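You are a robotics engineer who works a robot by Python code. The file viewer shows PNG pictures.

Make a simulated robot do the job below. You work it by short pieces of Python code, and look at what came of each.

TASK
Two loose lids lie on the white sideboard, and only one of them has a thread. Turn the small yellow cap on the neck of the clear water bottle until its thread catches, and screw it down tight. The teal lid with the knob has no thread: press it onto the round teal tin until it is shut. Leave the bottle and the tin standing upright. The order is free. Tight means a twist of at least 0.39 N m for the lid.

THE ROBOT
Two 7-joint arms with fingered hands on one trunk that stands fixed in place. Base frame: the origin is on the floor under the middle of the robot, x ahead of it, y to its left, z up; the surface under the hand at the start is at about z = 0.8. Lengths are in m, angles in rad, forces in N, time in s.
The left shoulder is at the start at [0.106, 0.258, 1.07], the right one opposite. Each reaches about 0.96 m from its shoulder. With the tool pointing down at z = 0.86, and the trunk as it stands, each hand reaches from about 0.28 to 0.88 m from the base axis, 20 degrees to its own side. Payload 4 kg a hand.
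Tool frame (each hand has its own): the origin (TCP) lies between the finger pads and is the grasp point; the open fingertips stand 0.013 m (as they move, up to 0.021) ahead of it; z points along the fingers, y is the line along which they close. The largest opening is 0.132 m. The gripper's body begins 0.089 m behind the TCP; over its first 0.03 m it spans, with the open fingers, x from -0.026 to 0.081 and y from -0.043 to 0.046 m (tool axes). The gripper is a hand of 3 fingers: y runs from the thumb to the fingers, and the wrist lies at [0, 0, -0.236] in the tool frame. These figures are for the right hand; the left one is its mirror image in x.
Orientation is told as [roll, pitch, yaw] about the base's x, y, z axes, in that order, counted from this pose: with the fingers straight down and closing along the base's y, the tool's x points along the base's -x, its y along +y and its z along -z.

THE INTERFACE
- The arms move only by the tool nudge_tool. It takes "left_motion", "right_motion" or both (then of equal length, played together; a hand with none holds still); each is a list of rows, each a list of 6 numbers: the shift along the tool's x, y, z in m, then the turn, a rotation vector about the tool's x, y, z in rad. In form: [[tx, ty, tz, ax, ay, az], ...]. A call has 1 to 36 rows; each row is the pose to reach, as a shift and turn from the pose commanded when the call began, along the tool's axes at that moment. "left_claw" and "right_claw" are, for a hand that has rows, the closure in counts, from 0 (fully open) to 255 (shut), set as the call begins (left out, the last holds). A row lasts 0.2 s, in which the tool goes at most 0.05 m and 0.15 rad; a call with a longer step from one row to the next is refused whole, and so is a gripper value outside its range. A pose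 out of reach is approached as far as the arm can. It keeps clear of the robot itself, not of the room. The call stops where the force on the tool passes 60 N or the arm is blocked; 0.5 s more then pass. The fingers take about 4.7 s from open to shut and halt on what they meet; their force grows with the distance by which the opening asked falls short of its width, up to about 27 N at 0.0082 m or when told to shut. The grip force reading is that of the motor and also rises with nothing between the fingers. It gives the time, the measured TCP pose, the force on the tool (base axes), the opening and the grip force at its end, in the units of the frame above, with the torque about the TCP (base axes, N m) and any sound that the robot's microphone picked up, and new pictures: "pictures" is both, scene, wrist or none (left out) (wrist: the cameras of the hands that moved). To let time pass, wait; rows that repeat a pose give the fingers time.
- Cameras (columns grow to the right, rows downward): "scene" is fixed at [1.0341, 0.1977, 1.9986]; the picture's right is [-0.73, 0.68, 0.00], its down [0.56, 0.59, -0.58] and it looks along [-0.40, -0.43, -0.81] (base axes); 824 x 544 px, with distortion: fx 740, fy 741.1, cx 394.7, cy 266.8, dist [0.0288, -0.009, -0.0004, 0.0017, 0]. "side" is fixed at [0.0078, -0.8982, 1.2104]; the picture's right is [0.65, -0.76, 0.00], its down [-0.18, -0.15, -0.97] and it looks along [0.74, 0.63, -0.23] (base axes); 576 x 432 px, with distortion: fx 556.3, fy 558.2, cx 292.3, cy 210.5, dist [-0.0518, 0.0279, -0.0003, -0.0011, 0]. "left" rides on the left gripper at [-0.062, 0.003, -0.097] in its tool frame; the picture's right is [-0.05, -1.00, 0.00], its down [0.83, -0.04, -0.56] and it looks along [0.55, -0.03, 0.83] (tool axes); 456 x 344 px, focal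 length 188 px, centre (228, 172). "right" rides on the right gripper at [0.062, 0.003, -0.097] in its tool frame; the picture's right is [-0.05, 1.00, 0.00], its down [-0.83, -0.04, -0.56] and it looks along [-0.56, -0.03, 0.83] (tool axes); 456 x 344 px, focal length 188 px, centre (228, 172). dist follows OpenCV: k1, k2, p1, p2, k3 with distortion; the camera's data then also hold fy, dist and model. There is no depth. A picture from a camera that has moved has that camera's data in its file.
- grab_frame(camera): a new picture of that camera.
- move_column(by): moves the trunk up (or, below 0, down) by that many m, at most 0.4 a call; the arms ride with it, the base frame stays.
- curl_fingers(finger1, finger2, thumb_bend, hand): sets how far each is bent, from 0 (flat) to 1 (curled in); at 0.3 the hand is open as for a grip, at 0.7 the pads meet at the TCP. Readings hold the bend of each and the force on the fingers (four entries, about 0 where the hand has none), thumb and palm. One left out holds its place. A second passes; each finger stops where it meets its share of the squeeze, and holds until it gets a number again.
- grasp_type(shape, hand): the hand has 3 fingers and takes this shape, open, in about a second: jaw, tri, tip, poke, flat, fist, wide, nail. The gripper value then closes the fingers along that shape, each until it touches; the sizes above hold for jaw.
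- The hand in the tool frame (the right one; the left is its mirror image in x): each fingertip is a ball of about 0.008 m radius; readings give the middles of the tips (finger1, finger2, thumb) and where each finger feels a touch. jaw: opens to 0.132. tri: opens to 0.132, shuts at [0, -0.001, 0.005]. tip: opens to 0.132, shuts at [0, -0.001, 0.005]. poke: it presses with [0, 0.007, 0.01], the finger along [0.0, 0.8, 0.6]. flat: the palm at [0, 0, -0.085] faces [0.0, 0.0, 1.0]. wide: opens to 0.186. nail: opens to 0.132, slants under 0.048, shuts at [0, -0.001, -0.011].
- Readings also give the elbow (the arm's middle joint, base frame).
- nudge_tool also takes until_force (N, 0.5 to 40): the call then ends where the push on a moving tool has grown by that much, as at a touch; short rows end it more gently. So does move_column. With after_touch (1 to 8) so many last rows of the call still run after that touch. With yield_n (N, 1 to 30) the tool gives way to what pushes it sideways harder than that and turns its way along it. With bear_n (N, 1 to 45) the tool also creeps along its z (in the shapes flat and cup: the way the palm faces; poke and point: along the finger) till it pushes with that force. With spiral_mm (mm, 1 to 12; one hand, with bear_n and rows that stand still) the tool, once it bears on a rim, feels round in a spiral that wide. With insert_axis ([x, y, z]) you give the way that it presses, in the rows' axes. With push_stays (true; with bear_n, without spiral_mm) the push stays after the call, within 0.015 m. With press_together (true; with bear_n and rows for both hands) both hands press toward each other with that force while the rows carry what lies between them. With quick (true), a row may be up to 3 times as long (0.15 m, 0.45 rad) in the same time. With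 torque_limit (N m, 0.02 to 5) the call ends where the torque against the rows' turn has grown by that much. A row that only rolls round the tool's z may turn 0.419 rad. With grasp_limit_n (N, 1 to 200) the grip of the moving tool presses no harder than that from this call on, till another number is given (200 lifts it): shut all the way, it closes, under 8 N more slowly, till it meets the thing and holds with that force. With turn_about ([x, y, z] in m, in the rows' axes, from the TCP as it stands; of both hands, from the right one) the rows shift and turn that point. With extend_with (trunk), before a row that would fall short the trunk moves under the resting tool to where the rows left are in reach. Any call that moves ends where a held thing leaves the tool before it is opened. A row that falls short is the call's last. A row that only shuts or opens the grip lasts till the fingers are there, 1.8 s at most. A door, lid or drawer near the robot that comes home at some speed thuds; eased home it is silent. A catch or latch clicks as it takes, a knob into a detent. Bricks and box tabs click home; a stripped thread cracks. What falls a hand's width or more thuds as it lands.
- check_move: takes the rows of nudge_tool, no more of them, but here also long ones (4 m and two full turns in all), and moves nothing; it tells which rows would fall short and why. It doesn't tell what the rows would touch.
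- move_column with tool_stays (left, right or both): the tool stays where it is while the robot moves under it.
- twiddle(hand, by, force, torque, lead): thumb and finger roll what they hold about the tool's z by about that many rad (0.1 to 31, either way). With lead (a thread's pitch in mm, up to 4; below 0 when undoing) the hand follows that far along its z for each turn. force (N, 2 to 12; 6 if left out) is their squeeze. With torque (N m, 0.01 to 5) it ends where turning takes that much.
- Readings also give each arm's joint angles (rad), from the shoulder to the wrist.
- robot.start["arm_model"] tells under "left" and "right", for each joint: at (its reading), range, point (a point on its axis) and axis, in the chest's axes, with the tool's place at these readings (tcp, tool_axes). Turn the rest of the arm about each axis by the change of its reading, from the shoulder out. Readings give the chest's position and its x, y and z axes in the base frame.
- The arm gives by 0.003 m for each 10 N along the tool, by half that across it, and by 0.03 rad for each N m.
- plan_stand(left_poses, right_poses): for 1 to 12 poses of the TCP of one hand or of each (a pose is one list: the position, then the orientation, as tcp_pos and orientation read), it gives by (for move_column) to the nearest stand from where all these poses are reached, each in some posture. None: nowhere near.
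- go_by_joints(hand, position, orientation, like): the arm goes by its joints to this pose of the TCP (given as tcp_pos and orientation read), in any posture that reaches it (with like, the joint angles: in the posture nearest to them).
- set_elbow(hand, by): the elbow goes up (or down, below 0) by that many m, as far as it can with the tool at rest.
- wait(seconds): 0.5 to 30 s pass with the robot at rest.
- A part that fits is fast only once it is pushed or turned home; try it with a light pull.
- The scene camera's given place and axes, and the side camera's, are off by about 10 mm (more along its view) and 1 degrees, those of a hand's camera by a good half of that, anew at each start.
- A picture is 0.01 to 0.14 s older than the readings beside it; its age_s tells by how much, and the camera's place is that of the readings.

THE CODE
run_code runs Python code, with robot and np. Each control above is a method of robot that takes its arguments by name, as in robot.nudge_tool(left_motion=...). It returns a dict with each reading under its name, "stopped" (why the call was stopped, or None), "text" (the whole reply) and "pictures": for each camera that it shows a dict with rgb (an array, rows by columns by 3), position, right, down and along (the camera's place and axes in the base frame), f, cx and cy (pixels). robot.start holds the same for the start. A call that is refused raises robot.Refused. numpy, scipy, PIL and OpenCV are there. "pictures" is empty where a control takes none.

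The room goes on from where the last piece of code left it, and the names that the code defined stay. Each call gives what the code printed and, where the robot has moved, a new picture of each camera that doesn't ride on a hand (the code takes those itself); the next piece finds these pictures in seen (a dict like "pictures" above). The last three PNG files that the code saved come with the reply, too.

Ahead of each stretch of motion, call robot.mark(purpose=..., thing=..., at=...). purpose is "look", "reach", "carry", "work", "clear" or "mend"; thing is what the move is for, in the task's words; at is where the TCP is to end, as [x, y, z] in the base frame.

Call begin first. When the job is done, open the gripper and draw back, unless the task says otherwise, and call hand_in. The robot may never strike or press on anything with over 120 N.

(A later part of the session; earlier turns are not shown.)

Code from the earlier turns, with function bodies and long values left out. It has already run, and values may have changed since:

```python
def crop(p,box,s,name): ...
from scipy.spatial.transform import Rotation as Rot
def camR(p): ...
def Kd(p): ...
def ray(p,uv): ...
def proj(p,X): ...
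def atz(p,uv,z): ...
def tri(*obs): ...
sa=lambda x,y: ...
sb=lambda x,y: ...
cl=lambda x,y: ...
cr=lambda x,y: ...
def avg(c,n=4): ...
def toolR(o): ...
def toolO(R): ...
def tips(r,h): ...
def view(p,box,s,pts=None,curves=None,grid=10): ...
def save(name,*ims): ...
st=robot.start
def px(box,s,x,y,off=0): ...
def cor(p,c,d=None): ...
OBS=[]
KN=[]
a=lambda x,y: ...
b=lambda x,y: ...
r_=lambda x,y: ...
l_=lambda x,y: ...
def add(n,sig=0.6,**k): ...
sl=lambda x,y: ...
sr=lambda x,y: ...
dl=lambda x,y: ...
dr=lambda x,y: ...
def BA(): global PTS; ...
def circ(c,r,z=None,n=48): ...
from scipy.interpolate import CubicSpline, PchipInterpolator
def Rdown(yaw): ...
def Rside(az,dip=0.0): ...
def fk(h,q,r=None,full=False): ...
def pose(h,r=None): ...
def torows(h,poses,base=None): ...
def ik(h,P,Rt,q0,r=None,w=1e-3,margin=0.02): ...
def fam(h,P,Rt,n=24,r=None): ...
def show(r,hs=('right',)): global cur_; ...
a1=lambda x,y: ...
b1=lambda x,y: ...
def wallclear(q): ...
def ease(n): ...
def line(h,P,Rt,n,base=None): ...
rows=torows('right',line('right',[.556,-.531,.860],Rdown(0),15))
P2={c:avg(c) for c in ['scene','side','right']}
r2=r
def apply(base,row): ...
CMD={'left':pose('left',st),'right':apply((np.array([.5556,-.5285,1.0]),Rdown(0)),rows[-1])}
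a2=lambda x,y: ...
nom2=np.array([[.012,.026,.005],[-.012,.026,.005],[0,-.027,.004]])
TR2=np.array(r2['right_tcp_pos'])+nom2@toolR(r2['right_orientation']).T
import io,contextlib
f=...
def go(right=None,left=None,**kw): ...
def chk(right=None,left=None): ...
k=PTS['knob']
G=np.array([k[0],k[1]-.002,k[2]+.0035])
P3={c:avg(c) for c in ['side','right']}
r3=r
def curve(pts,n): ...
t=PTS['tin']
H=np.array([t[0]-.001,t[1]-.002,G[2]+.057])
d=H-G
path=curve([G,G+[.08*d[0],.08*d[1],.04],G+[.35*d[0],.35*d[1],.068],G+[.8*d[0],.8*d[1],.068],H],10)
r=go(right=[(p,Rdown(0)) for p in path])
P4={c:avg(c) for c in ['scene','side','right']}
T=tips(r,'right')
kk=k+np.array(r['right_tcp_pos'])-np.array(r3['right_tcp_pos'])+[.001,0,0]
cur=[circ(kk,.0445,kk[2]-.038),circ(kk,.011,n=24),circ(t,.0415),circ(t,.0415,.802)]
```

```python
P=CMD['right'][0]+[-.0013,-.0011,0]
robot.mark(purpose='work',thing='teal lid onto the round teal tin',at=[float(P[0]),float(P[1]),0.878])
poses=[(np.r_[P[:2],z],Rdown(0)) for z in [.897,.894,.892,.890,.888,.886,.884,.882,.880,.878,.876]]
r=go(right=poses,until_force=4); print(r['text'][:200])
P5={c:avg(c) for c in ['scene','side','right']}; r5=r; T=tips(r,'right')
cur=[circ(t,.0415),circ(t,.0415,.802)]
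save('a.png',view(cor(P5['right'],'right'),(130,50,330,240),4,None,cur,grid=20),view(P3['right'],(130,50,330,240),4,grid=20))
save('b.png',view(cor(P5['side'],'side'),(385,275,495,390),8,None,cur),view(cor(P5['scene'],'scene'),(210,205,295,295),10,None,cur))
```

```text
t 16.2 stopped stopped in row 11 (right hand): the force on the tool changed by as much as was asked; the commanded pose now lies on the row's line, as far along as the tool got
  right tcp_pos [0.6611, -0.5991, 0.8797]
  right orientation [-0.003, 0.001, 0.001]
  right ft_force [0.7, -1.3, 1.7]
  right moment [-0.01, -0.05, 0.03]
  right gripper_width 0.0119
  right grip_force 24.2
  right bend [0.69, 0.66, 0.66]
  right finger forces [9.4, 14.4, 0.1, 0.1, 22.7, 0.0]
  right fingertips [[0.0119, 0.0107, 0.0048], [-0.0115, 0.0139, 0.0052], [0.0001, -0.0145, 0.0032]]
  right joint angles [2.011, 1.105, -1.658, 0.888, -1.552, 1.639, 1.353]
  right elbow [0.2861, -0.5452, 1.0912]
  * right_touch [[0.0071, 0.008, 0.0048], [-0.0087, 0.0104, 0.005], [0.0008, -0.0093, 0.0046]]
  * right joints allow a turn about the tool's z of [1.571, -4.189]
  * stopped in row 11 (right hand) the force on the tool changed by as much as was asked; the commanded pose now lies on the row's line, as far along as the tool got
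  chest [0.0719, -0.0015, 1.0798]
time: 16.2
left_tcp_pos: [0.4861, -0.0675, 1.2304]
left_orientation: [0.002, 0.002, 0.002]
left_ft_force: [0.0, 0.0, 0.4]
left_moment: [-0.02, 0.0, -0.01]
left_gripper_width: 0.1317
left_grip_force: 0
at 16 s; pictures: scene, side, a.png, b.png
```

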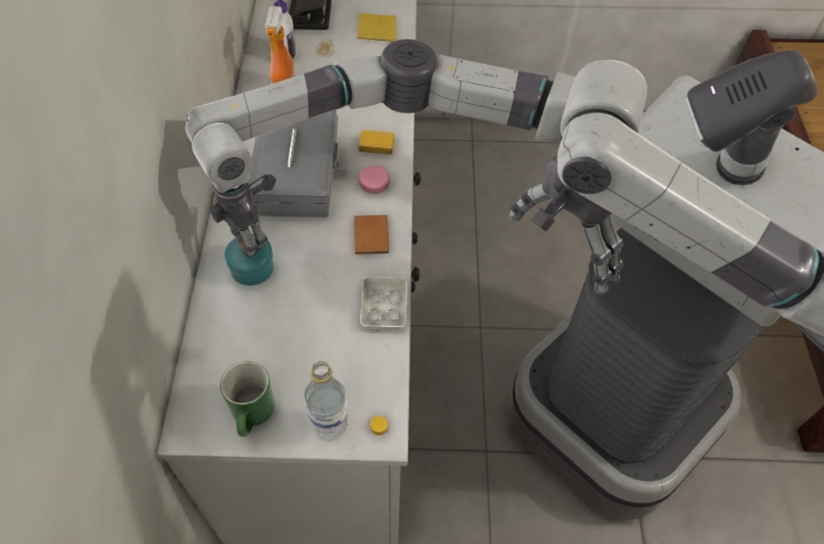

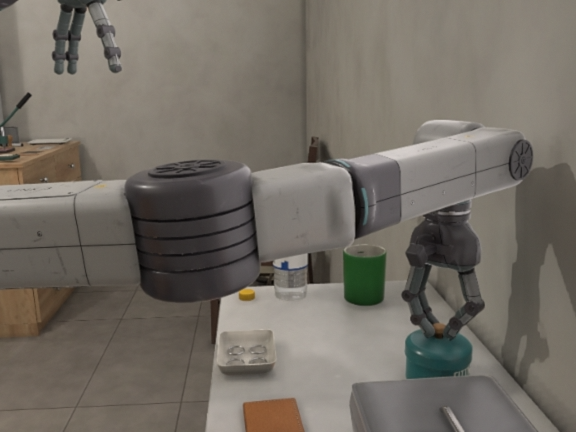

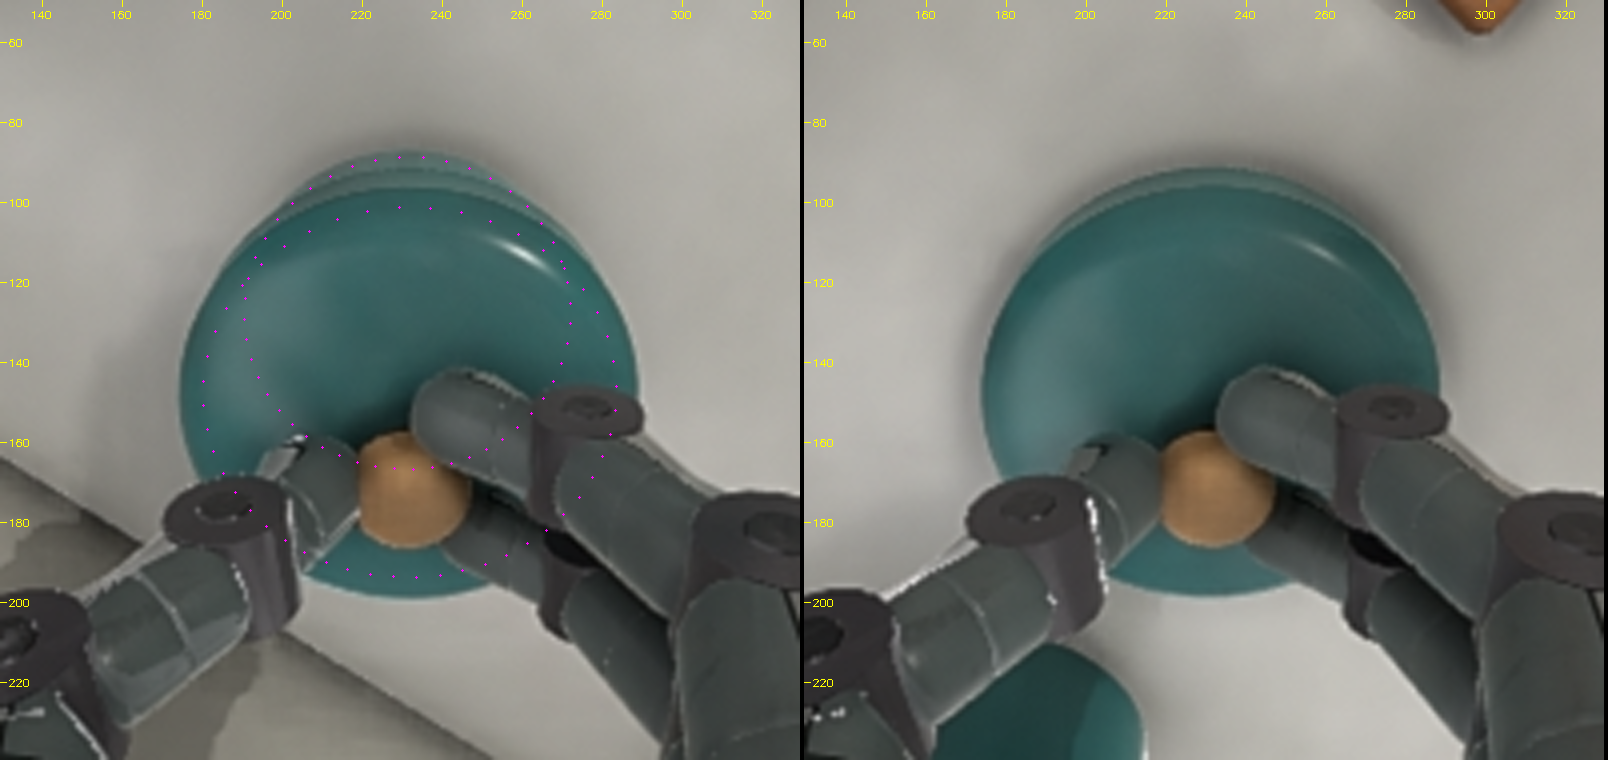

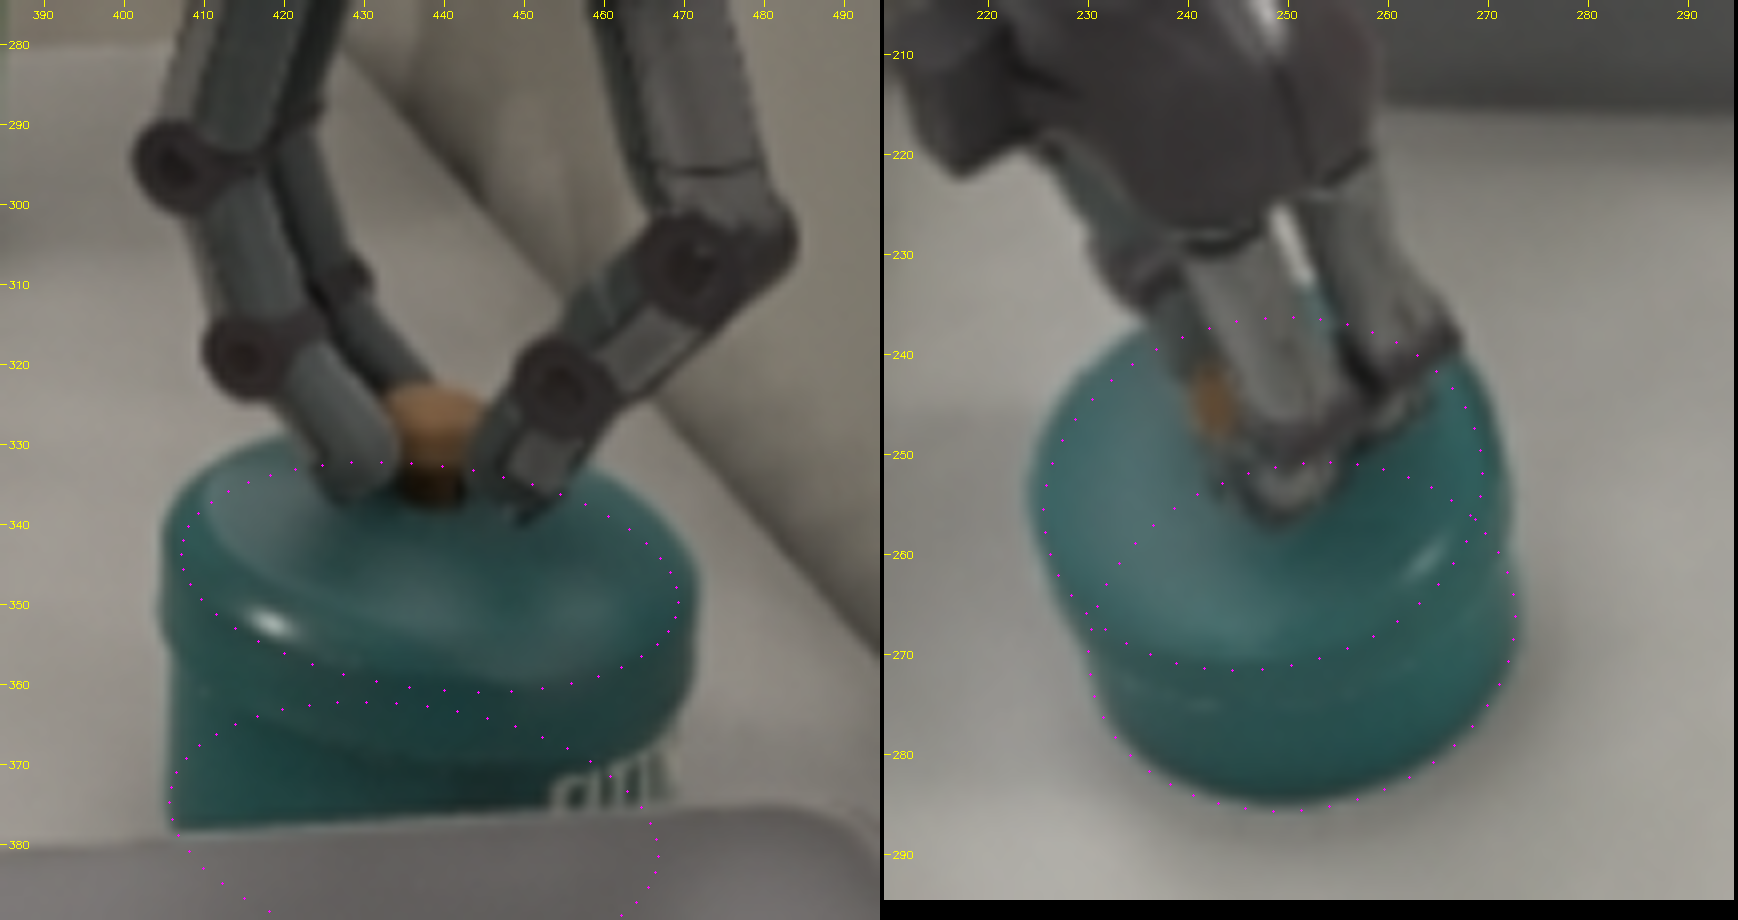

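```python
r=robot.nudge_tool(right_motion=[[0]*6]*7,bear_n=28); show(r)
P6={c:avg(c) for c in ['scene','side','right']}; r6=r
save('a.png',view(cor(P6['right'],'right'),(130,50,330,240),4,None,cur,grid=20),view(P5['right'],(130,50,330,240),4,grid=20))
save('b.png',view(P6['side'],(385,275,495,390),8),view(P5['side'],(385,275,495,390),8))
```

```text
t 17.7 stopped None
  right tcp_pos [0.6617, -0.5985, 0.8745]
  right orientation [-0.001, -0.01, -0.002]
  right ft_force [0.3, -4.5, 29.0]
  right moment [-0.04, -0.03, 0.01]
  right gripper_width 0.0142
  right grip_force 27.0
  right bend [0.7, 0.67, 0.66]
  right finger forces [13.3, 22.5, 0.0, 0.0, 36.6, 0.0]
  right fingertips [[0.012, 0.0098, 0.0036], [-0.012, 0.014, 0.0049], [0.0001, -0.0145, 0.0032]]
  right joint angles [1.993, 1.103, -1.651, 0.881, -1.546, 1.618, 1.347]
  right elbow [0.2845, -0.5464, 1.0892]
  * left_mean force [0.2, -0.23, 0.31]
  * right_mean force [0.58, -3.53, 19.47]
  * right_touch [[0.0079, 0.0077, 0.0032], [-0.0089, 0.011, 0.0054], [0.0011, -0.0103, 0.0033]]
  * right joints allow a turn about the tool's z of [1.571, -4.189]
  * heard snap
  chest [0.0704, 0.0008, 1.0817]
at 18 s; pictures: scene, side, a.png, b.png
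```

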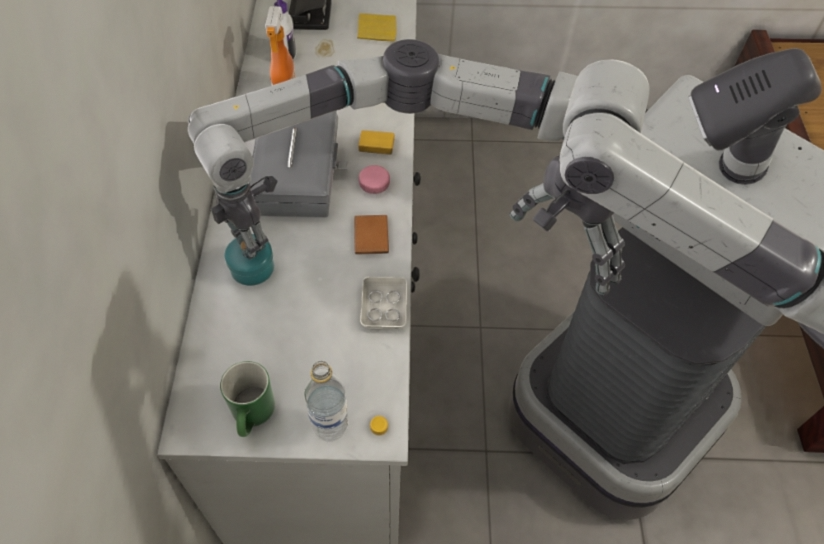

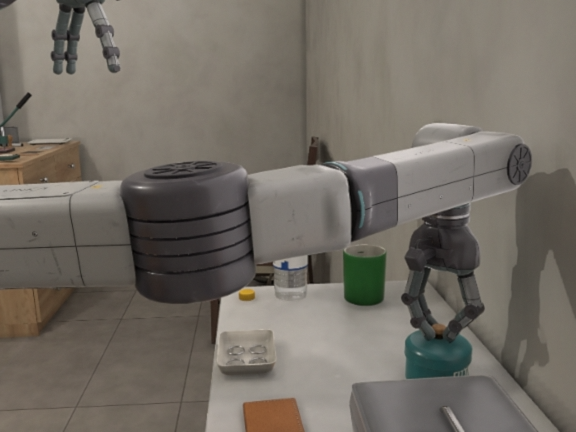

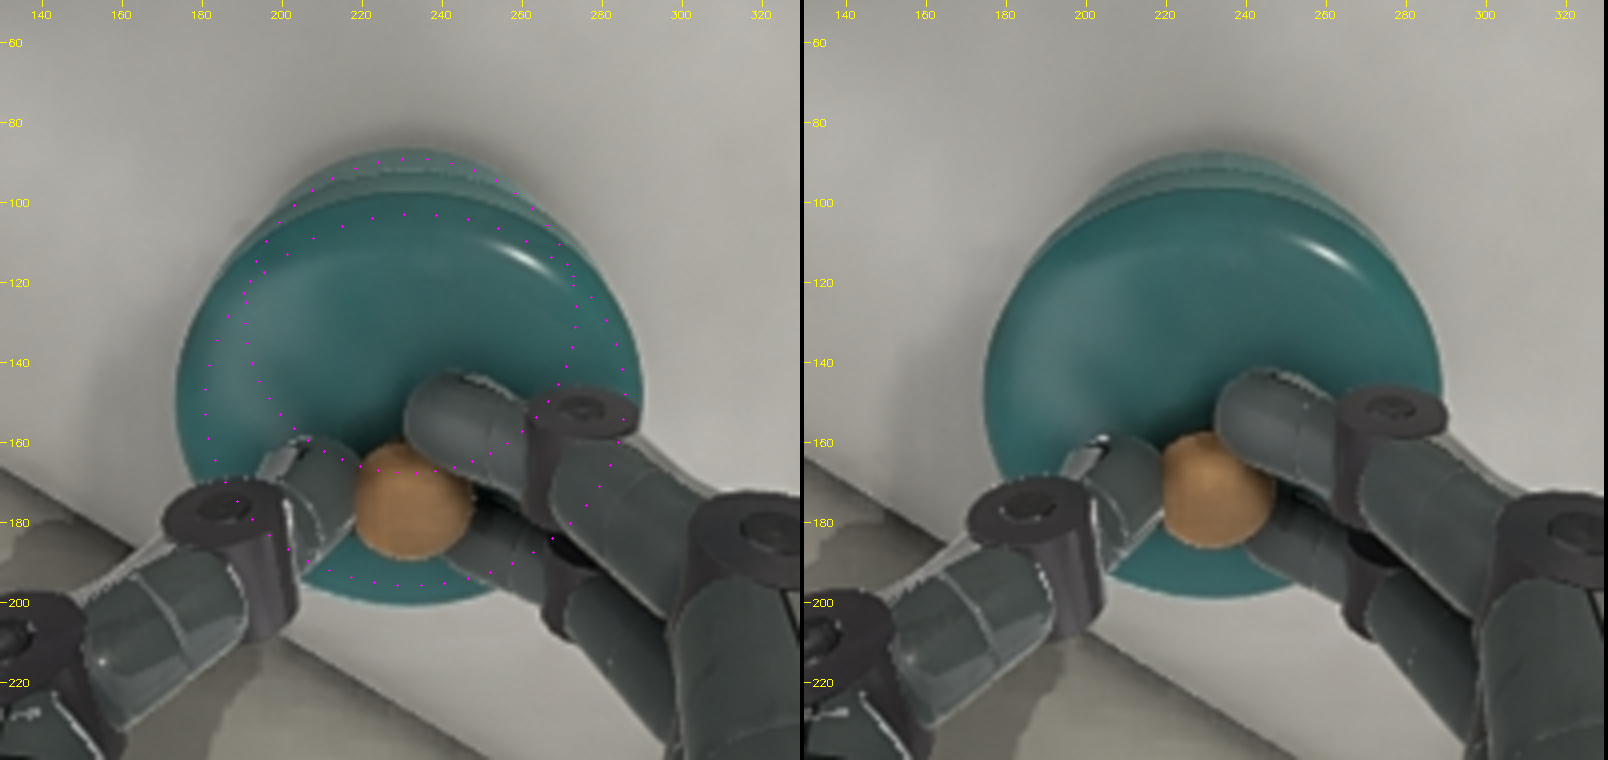

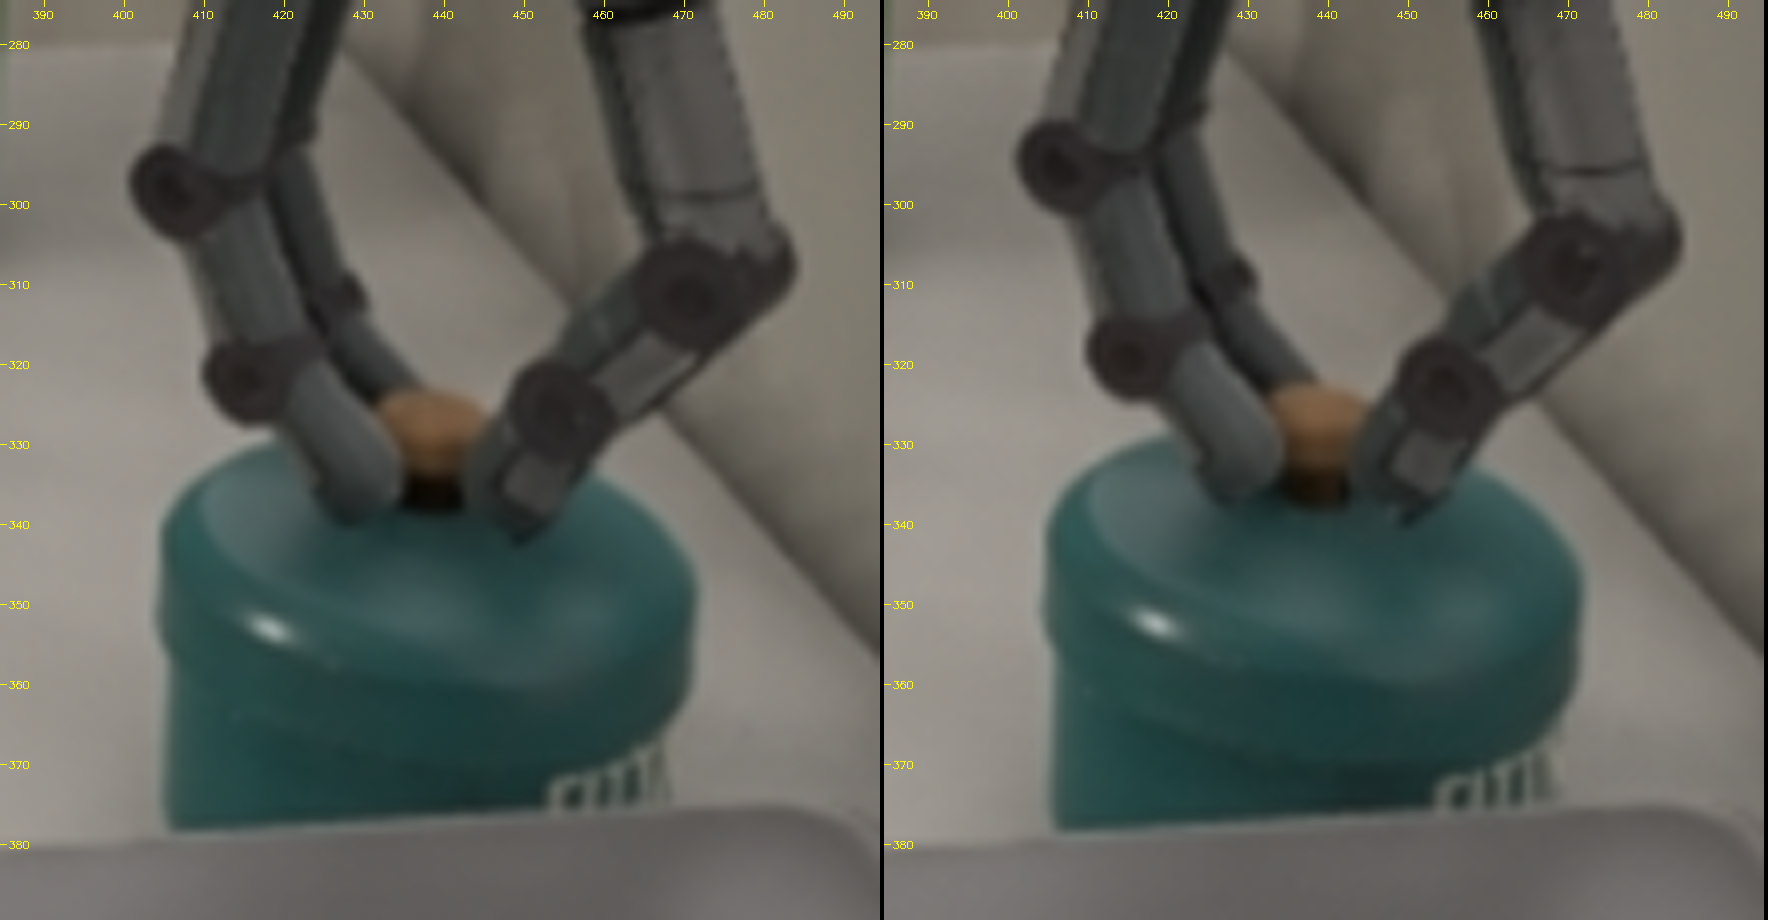

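```python
g=robot.grab_frame(camera='right'); print({k:v for k,v in g.items() if k.startswith('right_t') or k.startswith('right_ft')}, g['pictures']['right']['position'],P6['right']['position'],P5['right']['position'])
robot.mark(purpose='work',thing='teal lid: light pull to check that it is shut',at=[.6615,-.5985,.881])
r=robot.nudge_tool(right_motion=[[0,0,-.003,0,0,0],[0,0,-.006,0,0,0]]); show(r)
P7={c:avg(c) for c in ['scene','side','right']}; r7=r
save('a.png',view(P7['scene'],(210,205,295,295),9),view(P6['scene'],(210,205,295,295),9))
save('b.png',view(P7['side'],(385,275,495,390),8),view(P6['side'],(385,275,495,390),8))
```

```text
{} [ 0.5957 -0.5961  0.9731] [ 0.5957 -0.5961  0.9731] [ 0.5975 -0.5949  0.9769]
t 18.3 stopped None
  right tcp_pos [0.6617, -0.5985, 0.8746]
  right orientation [-0.003, -0.007, 0.001]
  right ft_force [-1.5, -3.6, 19.3]
  right moment [-0.02, -0.07, 0.01]
  right gripper_width 0.0142
  right grip_force 27.2
  right bend [0.7, 0.67, 0.66]
  right finger forces [13.0, 20.6, 0.0, 0.1, 31.5, 0.0]
  right fingertips [[0.012, 0.0098, 0.0036], [-0.012, 0.014, 0.0049], [0.0001, -0.0145, 0.0032]]
  right joint angles [1.995, 1.103, -1.651, 0.883, -1.548, 1.623, 1.349]
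  right elbow [0.2845, -0.5464, 1.0892]
  * right_touch [[0.008, 0.0063, 0.0022], [-0.0087, 0.0113, 0.0055], [0.0003, -0.0088, 0.0024]]
  * right joints allow a turn about the tool's z of [1.571, -4.189]
  chest [0.0707, -0.0014, 1.0807]
at 18 s; pictures: scene, side, a.png, b.png
```

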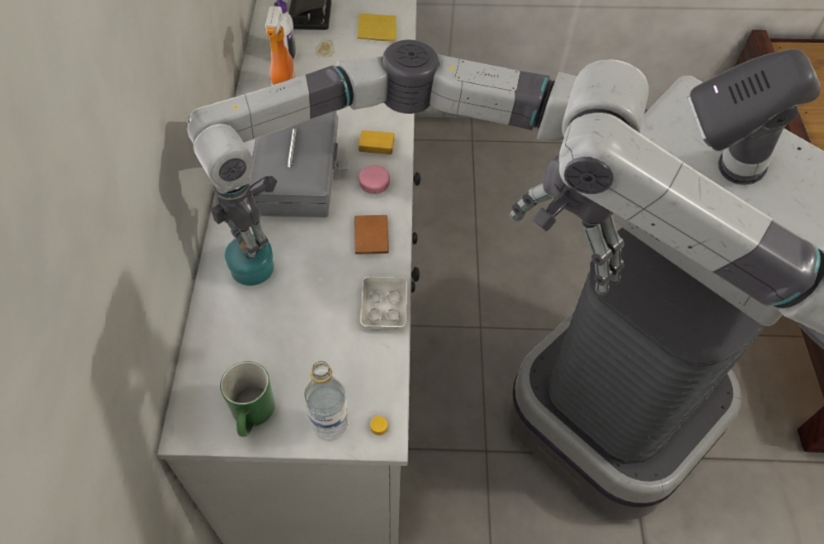

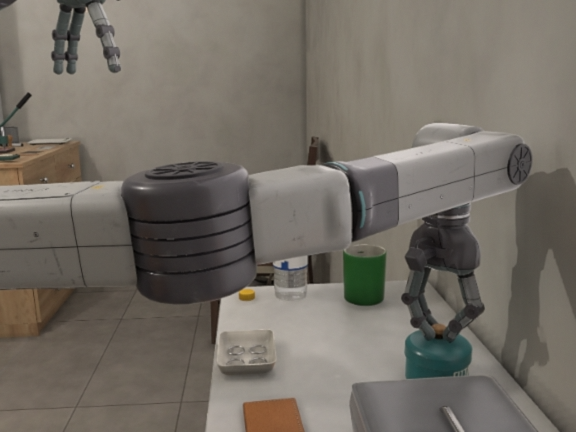

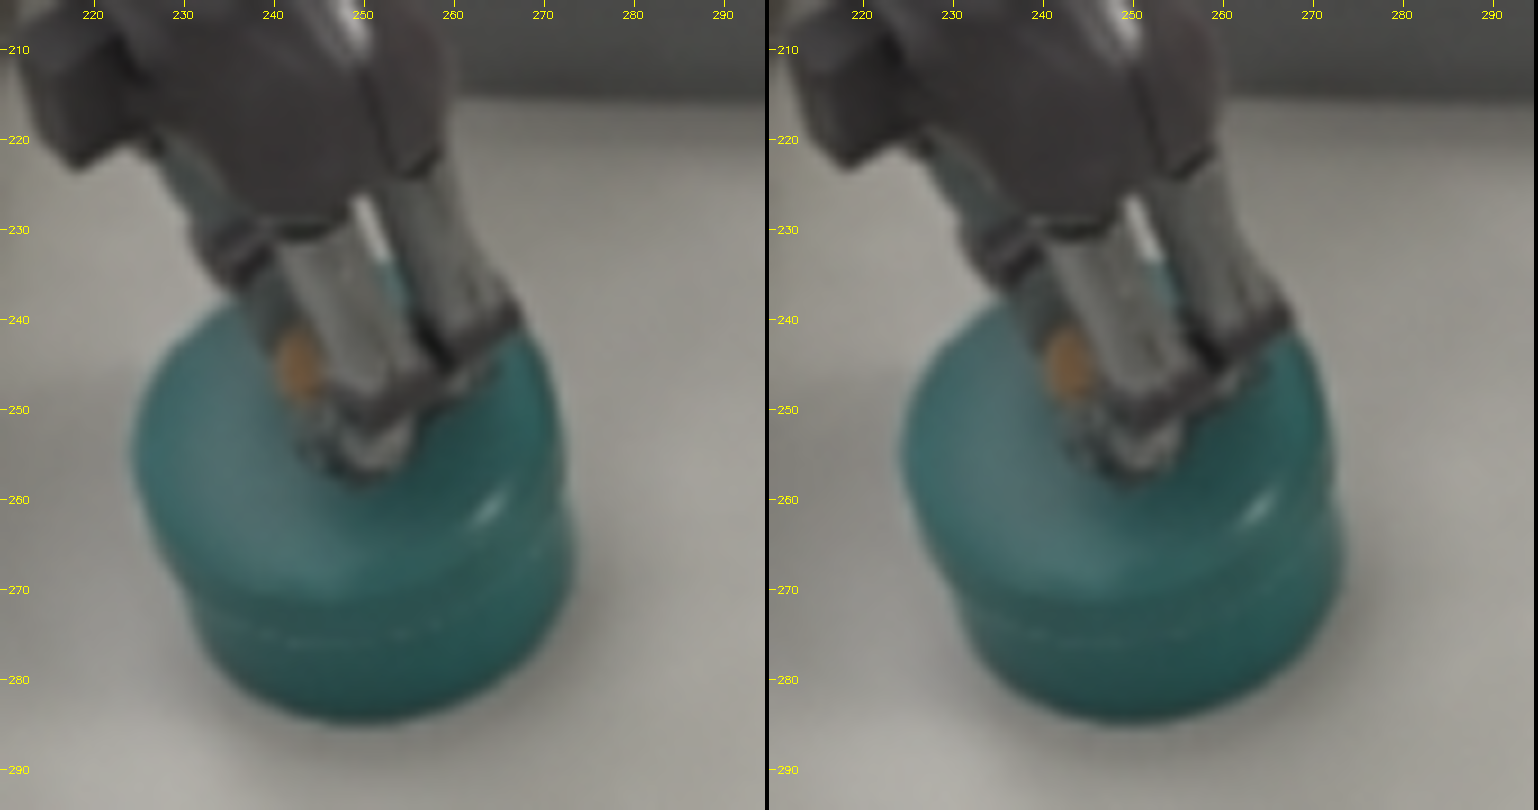

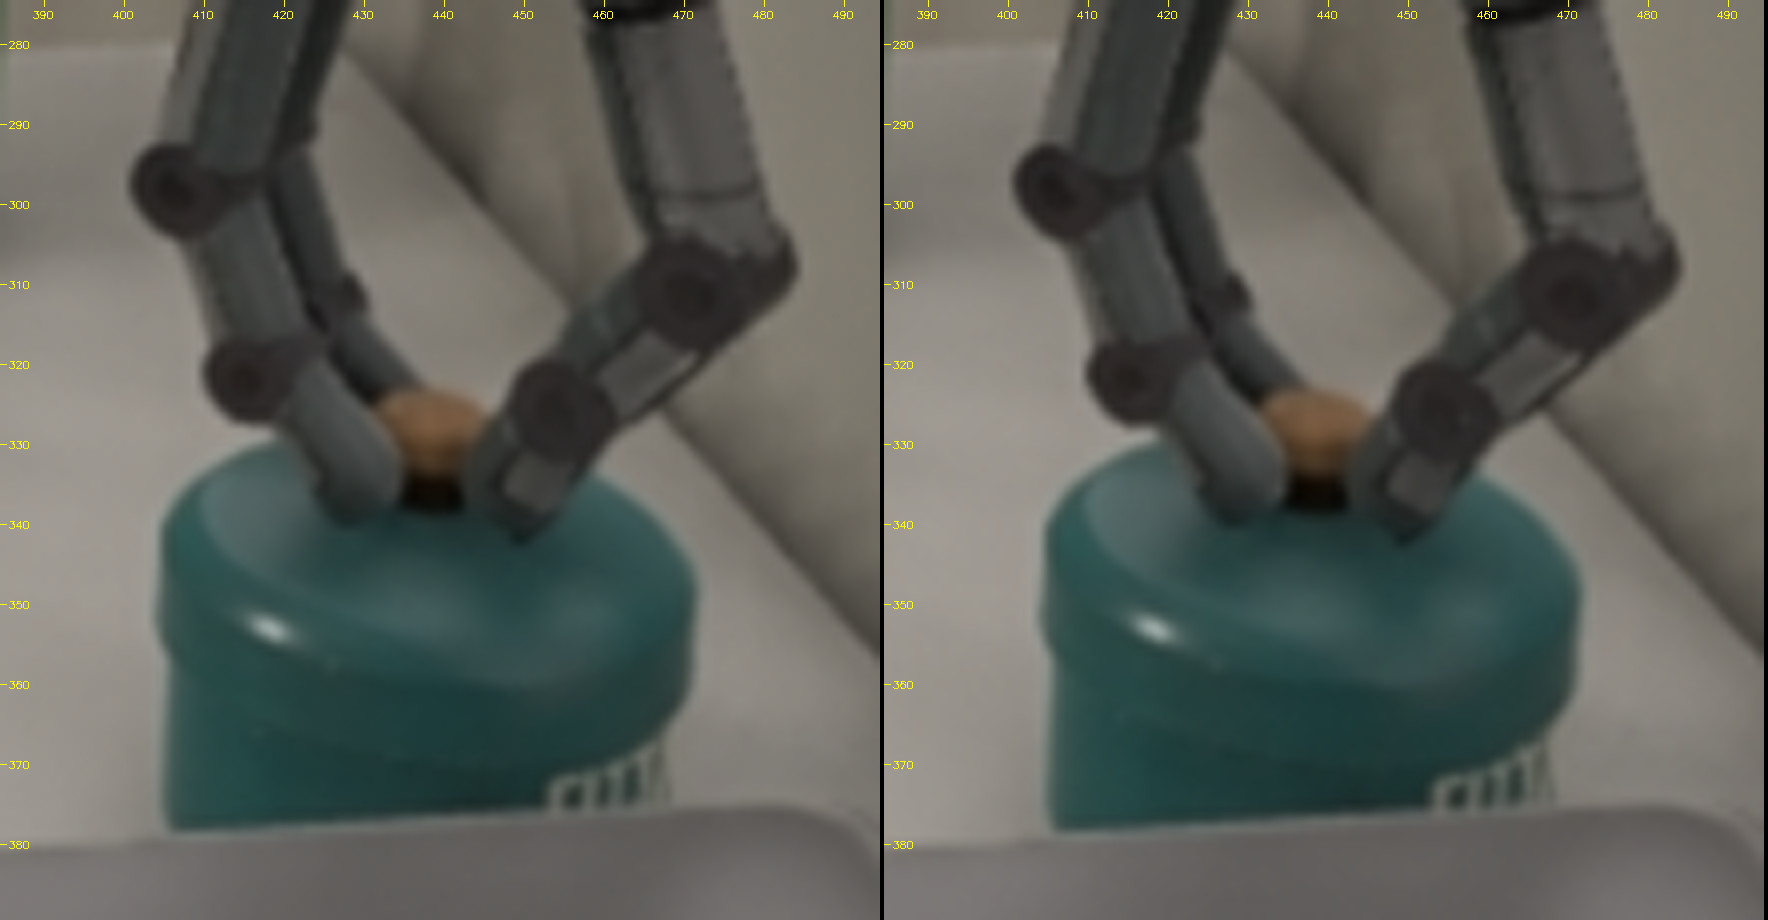

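```python
r=robot.nudge_tool(right_motion=[[0,0,-.006,0,0,0],[0,0,-.012,0,0,0],[0,0,-.016,0,0,0]]); show(r)
P7={c:avg(c) for c in ['scene','side','right']}; r7=r
save('a.png',view(P7['scene'],(210,205,295,295),9),view(P6['scene'],(210,205,295,295),9))
save('b.png',view(P7['side'],(385,275,495,390),8),view(P6['side'],(385,275,495,390),8))
```

```text
t 19.4 stopped None
  right tcp_pos [0.662, -0.5976, 0.885]
  right orientation [-0.003, 0.0, 0.0]
  right ft_force [-0.6, 0.3, -1.1]
  right moment [-0.01, 0.0, 0.03]
  right gripper_width 0.0128
  right grip_force 18.6
  right bend [0.69, 0.66, 0.66]
  right finger forces [9.6, 11.9, 0.0, 0.0, 16.6, 0.1]
  right fingertips [[0.012, 0.0098, 0.0036], [-0.0121, 0.0137, 0.0049], [0.0001, -0.0145, 0.0032]]
  right joint angles [2.014, 1.103, -1.648, 0.887, -1.559, 1.649, 1.353]
  right elbow [0.2866, -0.5462, 1.0971]
  * right_touch [[0.0069, 0.0069, 0.0028], [-0.0094, 0.0108, 0.0035], [-0.0001, -0.0088, 0.005]]
  * right joints allow a turn about the tool's z of [1.571, -4.189]
  * heard pop
  chest [0.0737, -0.0026, 1.08]
at 19 s; pictures: scene, side, a.png, b.png
```

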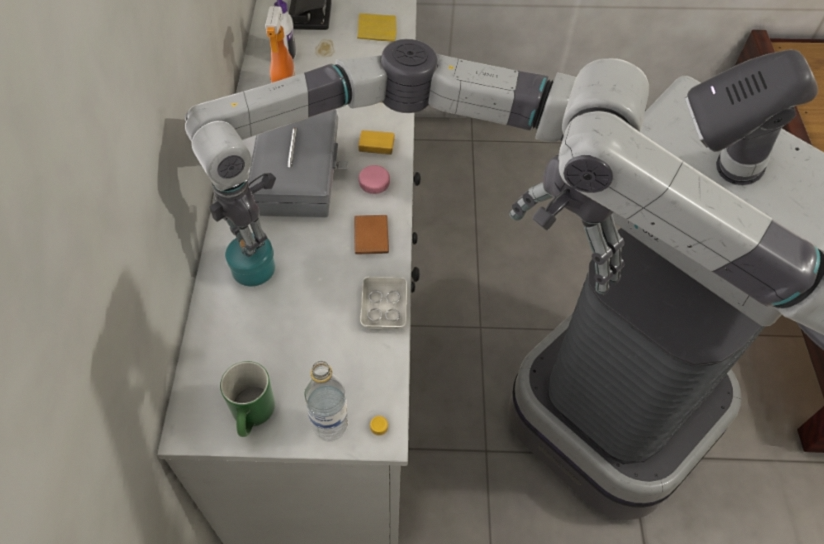

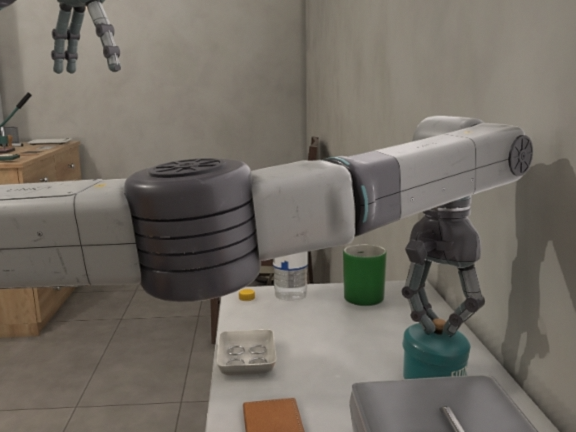

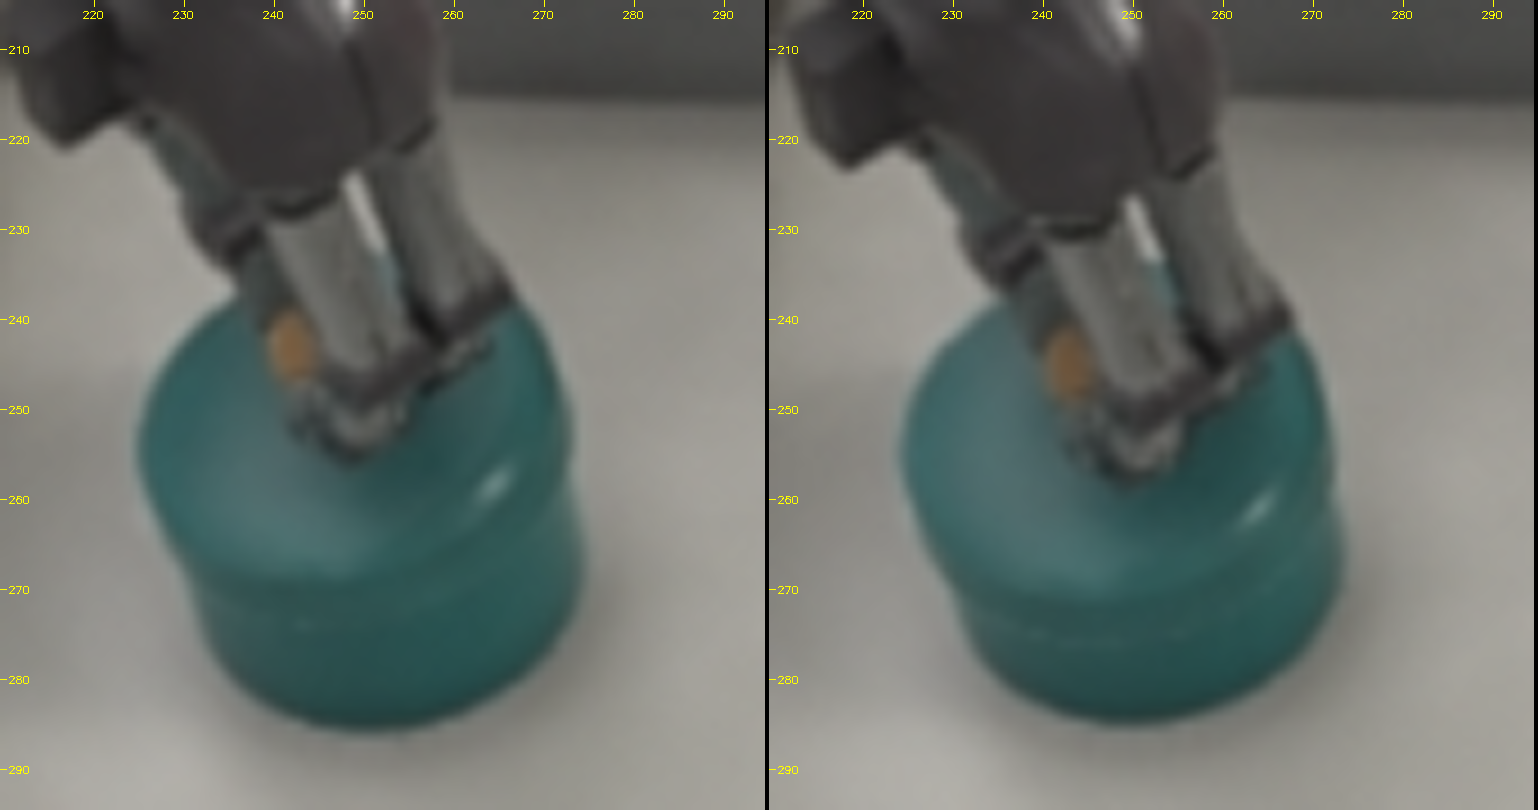

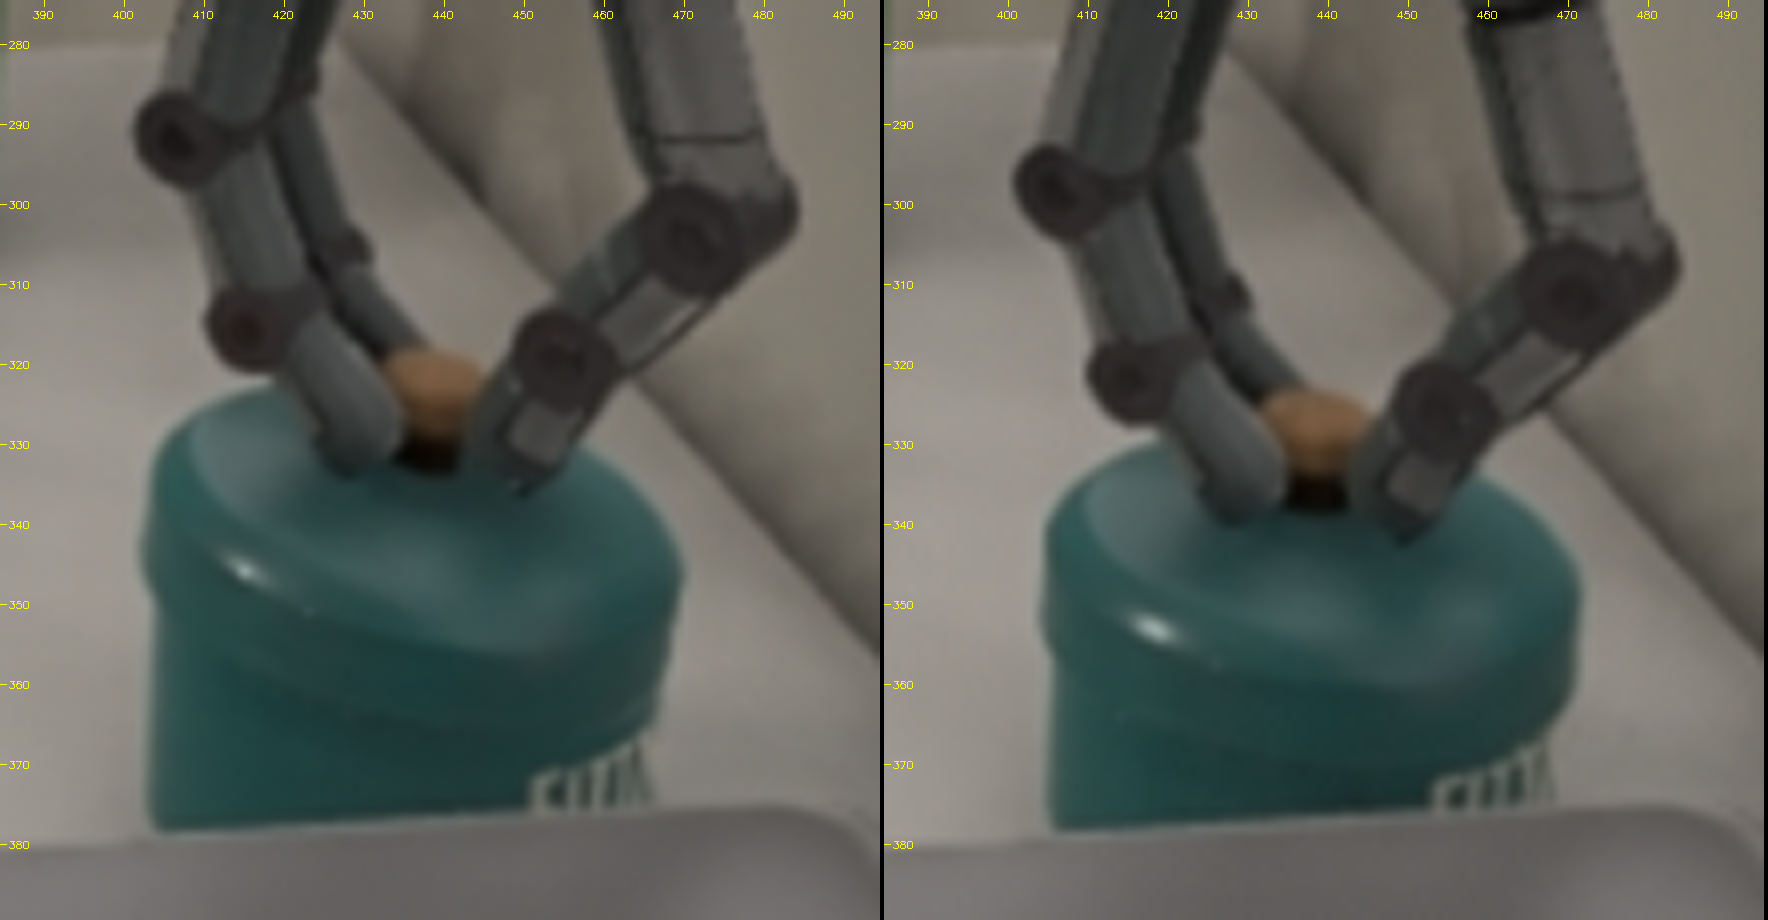

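```python
def enh(p,box,s):
    im=view(p,box,s).astype(float); return np.clip((im-25)*2.6,0,255).astype(np.uint8)
save('a.png',view(P7['right'],(160,70,300,215),6,grid=20),view(P6['right'],(160,70,300,215),6,grid=20))
save('b.png',*[enh(P['side'],(398,312,478,384),8) for P in (P5,P6,P7)])
save('c.png',*[enh(P['scene'],(218,228,280,292),10) for P in (P5,P6,P7)])
```

```text
at 19 s; pictures: a.png, b.png, c.png
```

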